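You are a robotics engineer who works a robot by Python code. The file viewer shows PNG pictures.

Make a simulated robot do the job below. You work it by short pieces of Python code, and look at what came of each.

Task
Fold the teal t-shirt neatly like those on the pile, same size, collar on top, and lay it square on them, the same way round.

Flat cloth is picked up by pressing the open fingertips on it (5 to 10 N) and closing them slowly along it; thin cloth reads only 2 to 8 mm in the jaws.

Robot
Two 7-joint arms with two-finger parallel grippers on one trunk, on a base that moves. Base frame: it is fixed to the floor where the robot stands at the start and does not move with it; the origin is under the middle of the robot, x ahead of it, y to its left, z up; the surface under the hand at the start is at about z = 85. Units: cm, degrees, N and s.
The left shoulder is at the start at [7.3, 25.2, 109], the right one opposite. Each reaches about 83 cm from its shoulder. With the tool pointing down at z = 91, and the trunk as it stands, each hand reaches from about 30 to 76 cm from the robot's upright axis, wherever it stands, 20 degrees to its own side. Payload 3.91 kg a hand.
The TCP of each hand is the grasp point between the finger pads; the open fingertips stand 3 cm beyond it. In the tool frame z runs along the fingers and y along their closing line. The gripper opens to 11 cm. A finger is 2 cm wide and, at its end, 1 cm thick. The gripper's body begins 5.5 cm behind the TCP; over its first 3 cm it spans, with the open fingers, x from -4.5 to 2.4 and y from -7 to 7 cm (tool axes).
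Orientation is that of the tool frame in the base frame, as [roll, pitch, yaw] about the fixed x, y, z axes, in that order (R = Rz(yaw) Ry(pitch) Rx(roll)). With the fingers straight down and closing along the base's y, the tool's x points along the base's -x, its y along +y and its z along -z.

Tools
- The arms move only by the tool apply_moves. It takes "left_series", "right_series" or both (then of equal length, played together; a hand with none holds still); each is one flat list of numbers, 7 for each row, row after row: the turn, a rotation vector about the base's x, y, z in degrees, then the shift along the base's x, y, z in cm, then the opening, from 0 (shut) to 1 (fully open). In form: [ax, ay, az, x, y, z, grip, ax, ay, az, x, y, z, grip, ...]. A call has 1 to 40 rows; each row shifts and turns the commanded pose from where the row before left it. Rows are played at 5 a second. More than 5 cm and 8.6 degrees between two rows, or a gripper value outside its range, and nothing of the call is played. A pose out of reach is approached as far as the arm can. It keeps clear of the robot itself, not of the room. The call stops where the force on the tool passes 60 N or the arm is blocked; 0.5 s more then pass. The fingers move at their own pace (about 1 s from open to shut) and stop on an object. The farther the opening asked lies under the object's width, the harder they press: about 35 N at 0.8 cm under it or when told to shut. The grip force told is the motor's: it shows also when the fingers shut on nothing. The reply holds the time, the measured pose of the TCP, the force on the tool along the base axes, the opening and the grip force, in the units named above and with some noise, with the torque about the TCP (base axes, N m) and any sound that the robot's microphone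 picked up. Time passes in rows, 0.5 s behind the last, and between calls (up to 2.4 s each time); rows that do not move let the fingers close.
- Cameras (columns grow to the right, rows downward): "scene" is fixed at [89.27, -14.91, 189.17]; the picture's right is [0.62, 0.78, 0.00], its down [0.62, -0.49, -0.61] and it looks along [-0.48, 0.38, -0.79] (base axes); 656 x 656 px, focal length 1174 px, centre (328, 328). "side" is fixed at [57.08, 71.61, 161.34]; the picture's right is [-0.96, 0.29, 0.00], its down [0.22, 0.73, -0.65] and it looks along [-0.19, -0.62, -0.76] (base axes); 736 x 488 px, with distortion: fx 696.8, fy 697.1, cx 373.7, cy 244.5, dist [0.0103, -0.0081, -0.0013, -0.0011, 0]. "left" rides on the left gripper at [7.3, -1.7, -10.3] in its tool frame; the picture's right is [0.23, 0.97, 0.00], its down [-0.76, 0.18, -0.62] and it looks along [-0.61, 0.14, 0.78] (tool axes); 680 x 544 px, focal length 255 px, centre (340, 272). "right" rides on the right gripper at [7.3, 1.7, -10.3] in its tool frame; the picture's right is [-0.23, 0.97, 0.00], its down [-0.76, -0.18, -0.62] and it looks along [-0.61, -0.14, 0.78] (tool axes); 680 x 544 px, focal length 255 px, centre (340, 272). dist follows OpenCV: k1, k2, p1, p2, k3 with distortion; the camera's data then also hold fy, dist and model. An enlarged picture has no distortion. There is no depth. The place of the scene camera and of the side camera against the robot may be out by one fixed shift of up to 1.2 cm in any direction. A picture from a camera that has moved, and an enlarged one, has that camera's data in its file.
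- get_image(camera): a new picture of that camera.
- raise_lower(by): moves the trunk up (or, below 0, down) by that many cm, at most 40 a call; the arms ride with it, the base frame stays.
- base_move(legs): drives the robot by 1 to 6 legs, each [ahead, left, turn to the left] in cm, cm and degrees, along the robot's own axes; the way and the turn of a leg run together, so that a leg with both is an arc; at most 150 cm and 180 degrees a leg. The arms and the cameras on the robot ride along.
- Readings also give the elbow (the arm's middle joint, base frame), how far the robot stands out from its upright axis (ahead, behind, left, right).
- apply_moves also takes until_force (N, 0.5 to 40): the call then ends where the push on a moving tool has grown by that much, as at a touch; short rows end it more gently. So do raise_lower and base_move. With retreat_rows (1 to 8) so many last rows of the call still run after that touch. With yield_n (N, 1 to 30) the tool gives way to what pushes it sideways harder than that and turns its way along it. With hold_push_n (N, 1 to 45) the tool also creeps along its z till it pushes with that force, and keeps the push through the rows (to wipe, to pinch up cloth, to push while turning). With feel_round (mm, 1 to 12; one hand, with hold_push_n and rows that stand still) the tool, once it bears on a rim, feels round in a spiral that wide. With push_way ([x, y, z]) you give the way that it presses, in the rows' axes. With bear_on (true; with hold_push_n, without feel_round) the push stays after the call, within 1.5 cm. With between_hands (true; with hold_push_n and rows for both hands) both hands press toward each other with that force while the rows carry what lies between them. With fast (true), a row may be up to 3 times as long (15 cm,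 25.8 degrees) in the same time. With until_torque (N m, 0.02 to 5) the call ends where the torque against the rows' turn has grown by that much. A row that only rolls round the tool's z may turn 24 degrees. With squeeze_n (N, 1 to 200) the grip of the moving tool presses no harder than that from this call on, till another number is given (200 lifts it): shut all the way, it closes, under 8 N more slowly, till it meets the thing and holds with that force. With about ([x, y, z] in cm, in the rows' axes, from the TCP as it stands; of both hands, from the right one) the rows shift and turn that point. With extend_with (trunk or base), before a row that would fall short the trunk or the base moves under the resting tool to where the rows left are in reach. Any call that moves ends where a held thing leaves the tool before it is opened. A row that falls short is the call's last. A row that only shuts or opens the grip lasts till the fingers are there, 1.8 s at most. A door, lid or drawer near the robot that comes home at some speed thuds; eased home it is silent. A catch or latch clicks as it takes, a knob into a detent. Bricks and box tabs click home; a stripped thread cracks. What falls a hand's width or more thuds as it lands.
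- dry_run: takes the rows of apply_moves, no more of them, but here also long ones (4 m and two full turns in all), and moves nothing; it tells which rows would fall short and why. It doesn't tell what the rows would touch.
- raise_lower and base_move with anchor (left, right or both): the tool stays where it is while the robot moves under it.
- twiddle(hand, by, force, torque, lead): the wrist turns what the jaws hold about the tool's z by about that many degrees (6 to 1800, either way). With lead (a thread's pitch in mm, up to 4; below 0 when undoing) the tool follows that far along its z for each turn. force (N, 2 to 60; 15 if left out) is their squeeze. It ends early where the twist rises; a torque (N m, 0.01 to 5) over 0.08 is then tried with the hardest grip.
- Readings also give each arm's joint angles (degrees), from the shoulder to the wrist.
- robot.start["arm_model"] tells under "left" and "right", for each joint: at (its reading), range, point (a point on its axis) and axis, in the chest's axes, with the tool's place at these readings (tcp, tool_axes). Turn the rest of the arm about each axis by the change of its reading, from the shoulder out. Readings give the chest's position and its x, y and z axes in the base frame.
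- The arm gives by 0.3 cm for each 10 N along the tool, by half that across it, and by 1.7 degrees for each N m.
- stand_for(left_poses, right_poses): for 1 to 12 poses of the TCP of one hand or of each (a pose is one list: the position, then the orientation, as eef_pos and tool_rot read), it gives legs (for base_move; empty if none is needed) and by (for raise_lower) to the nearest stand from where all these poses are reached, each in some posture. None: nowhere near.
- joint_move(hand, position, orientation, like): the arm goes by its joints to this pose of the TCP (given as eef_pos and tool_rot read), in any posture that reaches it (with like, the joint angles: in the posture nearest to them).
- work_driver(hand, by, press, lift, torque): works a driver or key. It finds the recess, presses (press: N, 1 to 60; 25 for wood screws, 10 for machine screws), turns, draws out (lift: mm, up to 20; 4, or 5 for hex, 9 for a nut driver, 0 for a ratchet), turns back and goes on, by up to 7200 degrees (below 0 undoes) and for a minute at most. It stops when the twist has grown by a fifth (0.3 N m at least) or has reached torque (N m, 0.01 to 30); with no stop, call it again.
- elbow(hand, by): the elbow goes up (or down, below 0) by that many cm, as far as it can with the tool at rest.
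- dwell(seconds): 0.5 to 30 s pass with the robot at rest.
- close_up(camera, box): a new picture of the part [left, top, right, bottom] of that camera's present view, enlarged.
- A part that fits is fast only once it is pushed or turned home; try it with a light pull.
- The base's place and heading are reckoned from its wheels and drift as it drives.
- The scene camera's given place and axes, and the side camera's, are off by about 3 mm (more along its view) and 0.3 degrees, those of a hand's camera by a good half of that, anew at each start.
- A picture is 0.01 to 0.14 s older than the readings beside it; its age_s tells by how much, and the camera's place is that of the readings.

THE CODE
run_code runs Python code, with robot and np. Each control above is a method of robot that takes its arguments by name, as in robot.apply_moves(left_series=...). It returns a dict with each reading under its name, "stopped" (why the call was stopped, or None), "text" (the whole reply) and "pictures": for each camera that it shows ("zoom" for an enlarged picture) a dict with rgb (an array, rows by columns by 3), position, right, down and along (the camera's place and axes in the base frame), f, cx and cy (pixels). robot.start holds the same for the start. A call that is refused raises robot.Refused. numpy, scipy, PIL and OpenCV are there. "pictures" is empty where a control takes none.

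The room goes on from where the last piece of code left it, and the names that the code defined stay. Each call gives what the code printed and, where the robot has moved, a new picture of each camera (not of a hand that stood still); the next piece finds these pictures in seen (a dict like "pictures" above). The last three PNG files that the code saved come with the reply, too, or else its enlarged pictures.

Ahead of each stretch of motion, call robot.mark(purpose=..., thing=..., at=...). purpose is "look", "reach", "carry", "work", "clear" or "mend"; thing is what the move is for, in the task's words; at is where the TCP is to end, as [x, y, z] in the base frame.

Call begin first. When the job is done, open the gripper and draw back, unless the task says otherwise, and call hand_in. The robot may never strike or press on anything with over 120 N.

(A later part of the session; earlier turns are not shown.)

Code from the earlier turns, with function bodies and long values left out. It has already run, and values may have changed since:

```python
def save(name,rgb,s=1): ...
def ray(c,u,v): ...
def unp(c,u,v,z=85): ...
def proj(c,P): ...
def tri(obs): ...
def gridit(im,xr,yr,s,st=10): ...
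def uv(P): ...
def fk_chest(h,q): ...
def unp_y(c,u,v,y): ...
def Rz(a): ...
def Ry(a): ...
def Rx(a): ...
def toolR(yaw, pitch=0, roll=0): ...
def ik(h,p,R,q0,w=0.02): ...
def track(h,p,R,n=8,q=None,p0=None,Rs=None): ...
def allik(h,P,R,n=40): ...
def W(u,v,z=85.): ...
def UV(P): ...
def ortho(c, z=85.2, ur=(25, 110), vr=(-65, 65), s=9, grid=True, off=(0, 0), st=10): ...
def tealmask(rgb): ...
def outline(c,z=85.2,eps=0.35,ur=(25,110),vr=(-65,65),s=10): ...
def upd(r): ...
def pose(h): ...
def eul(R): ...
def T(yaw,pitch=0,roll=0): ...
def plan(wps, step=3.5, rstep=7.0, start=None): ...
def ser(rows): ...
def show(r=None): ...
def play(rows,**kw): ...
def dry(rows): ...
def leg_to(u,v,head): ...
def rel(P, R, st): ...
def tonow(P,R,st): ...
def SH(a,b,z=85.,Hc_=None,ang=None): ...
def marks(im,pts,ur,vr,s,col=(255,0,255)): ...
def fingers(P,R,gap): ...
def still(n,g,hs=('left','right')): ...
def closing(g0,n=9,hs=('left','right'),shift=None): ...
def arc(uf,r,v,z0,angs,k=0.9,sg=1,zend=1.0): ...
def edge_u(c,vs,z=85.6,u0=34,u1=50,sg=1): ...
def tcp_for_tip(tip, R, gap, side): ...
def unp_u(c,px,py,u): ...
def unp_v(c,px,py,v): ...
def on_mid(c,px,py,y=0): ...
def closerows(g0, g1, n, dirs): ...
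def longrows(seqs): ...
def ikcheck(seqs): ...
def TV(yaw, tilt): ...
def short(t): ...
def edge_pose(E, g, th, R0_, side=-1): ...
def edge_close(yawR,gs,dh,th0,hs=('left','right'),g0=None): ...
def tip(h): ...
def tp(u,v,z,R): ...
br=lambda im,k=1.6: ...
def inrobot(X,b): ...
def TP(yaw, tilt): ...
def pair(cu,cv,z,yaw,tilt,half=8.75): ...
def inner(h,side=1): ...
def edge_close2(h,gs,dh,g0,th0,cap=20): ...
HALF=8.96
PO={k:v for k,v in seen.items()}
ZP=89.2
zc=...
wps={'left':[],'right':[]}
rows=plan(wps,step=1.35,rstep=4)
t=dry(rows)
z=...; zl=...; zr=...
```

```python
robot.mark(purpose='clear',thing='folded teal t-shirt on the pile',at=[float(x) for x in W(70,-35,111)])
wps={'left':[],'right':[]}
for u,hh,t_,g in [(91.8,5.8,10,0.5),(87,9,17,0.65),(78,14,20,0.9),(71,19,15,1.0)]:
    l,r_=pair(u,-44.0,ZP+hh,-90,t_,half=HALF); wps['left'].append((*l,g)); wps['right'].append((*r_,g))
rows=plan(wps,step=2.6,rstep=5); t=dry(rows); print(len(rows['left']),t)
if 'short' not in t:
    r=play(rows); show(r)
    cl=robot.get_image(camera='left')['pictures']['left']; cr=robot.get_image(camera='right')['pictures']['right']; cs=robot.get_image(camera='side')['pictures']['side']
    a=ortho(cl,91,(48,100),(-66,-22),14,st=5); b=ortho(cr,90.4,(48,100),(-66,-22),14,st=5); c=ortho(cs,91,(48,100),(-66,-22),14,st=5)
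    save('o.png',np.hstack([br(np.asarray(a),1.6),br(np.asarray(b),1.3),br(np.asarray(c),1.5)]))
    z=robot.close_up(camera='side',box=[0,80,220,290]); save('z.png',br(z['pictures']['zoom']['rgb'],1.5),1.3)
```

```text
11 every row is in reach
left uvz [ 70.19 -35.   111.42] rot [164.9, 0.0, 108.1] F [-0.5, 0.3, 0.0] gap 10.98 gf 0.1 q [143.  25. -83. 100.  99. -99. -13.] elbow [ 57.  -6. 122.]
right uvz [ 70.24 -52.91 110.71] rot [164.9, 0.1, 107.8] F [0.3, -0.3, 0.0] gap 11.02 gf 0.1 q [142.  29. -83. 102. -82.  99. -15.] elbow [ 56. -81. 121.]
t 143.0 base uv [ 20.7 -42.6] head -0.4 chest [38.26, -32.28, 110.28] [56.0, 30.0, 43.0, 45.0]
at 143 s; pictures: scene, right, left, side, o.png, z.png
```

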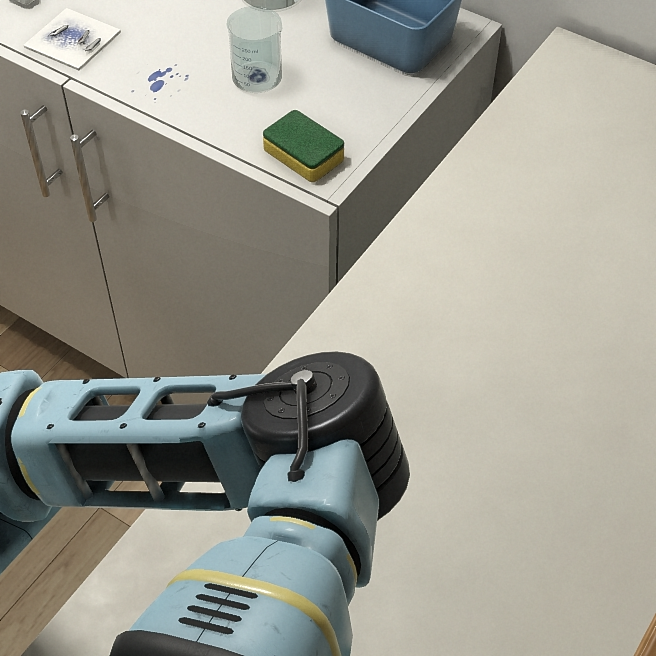

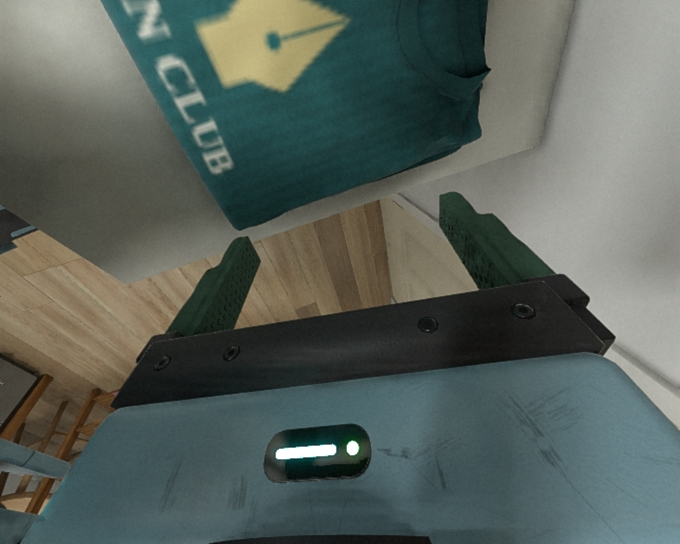

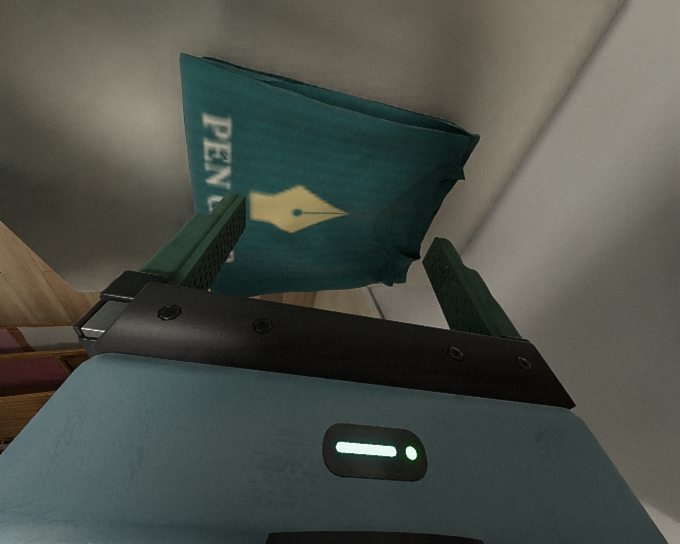

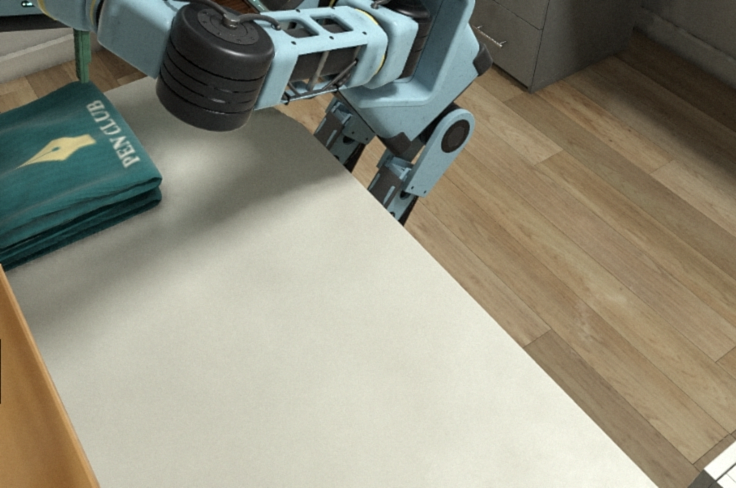

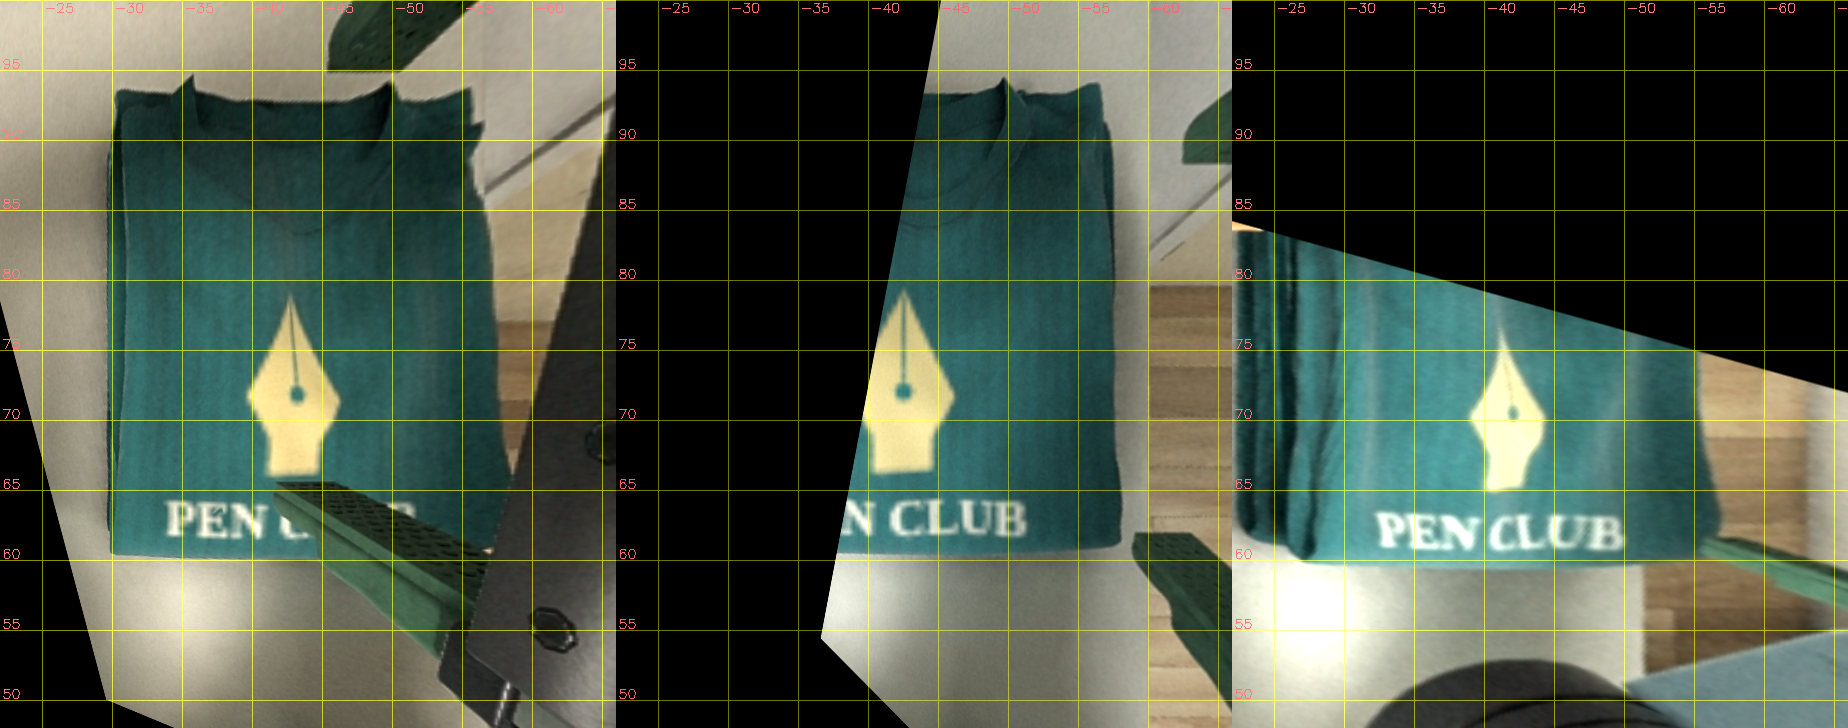

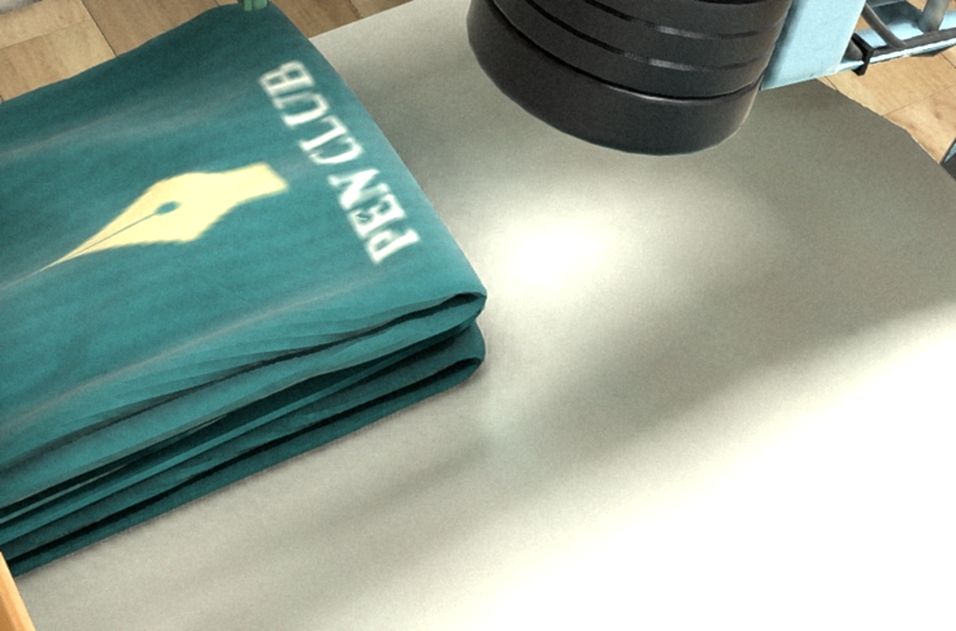

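```python
z=robot.close_up(camera='left',box=[160,30,500,302]); zl=z['pictures']['zoom']; save('z3.png',br(zl['rgb'],1.9),1.4)
z=robot.close_up(camera='right',box=[190,0,510,256]); zr=z['pictures']['zoom']; save('z2.png',br(zr['rgb'],1.7),1.4)
# heights by triangulation between the two hand cameras
def T2(a,b):
    o=tri([(cl,*a),(cr,*b)]) if True else None
    return o
a=ortho(PO['left'],89.6,(48,100),(-66,-22),14,st=5); b=ortho(cl,91.3,(48,100),(-66,-22),14,st=5)
save('o.png',np.hstack([br(np.asarray(a),1.7),br(np.asarray(b),1.7)]))
```

```text
at 143 s; pictures: z3.png, z2.png, o.png
```

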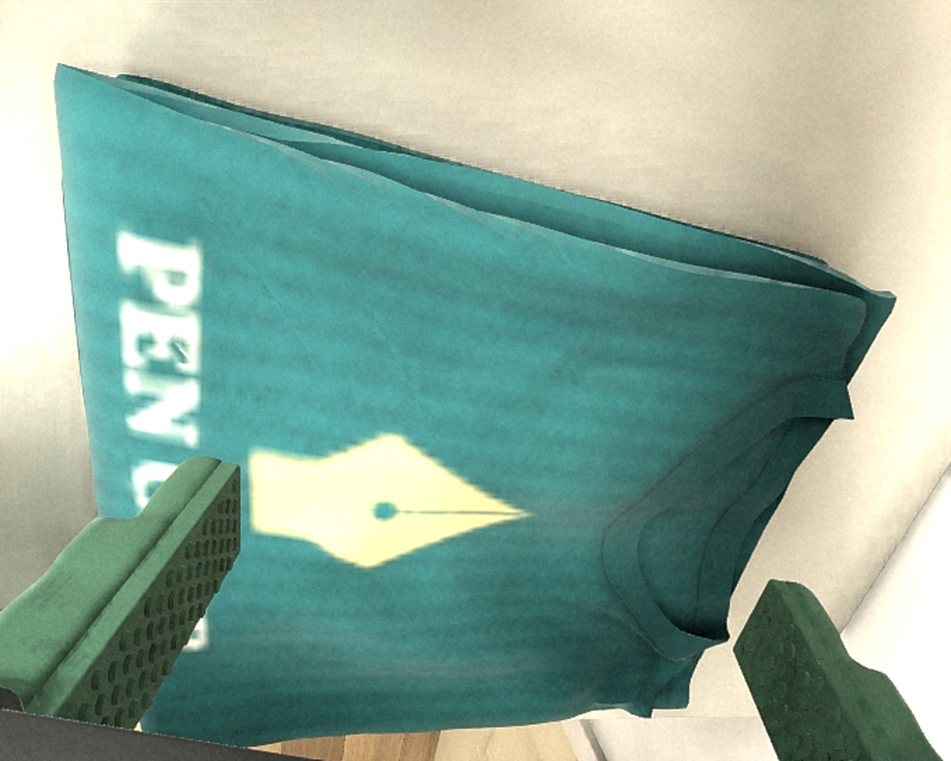

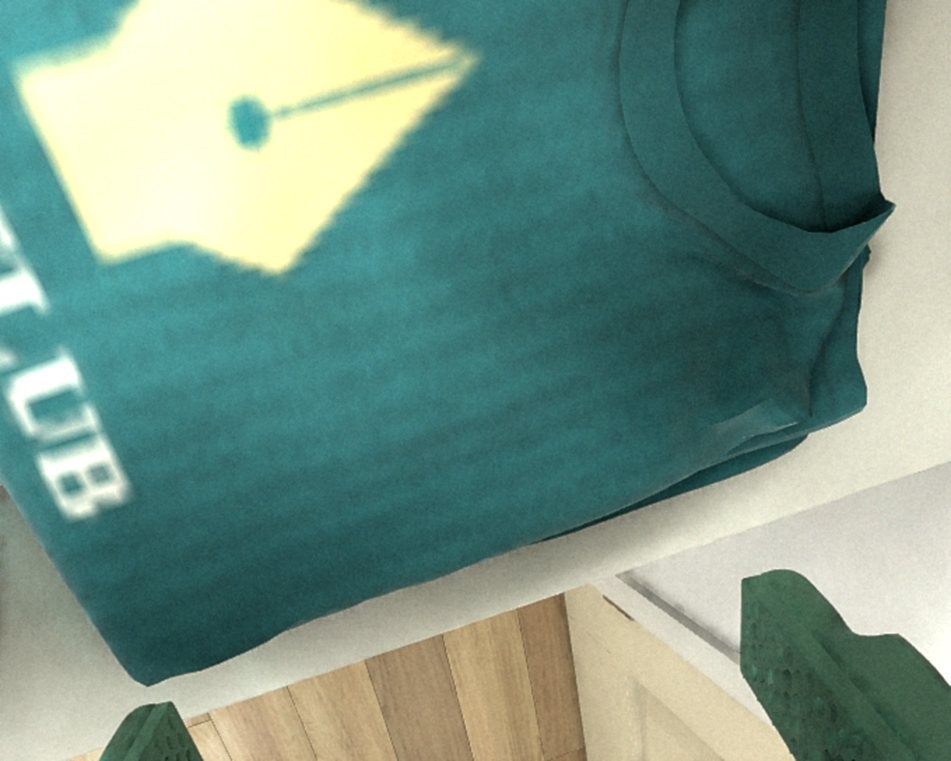

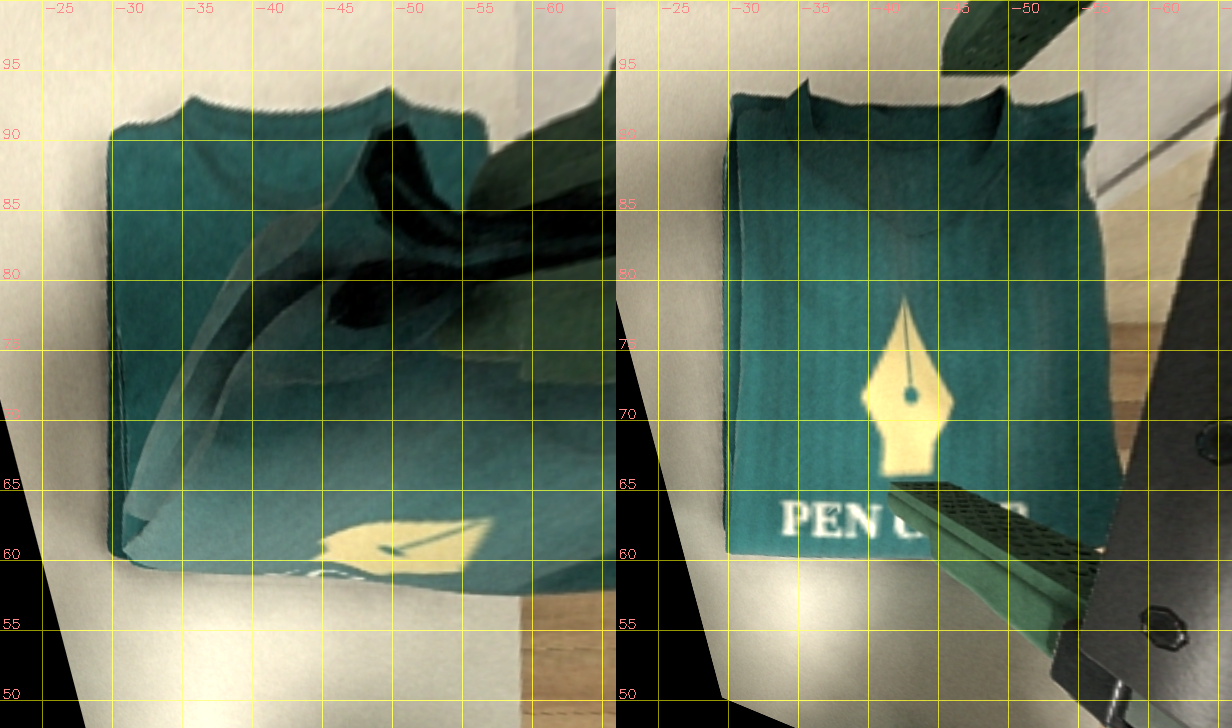

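```python
k=1/1.4
for nm,a,b in [('logo dot',(383,511),(250,122)),('logo tip',(528,514),(478,56)),('neck R',(727,640),(893,205)),('hem corner R',(688,706),(865,403)),('logo foot R',(255,530),(103,262))]:
    X,e=tri([(zl,a[0]*k,a[1]*k),(zr,b[0]*k,b[1]*k)]); print(nm,np.round(UV(X),1),e)
print(np.round(tip('left'),1),np.round(tip('right'),1))
```

```text
logo dot [ 71.8 -42.7  91.9] [0.19, 0.19]
logo tip [ 78.9 -42.6  91.1] [0.18, 0.18]
neck R [ 93.5 -49.4  91.6] [0.04, 0.04]
hem corner R [ 94.7 -56.5  89.7] [0.14, 0.14]
logo foot R [ 66.4 -44.7  91. ] [0.15, 0.15]
[ 71.  -35.  108.5] [ 71.  -52.9 107.8]
at 143 s; pictures: none, as the robot has not moved
```

Request:
hand_in()

```text
Handed in.
```

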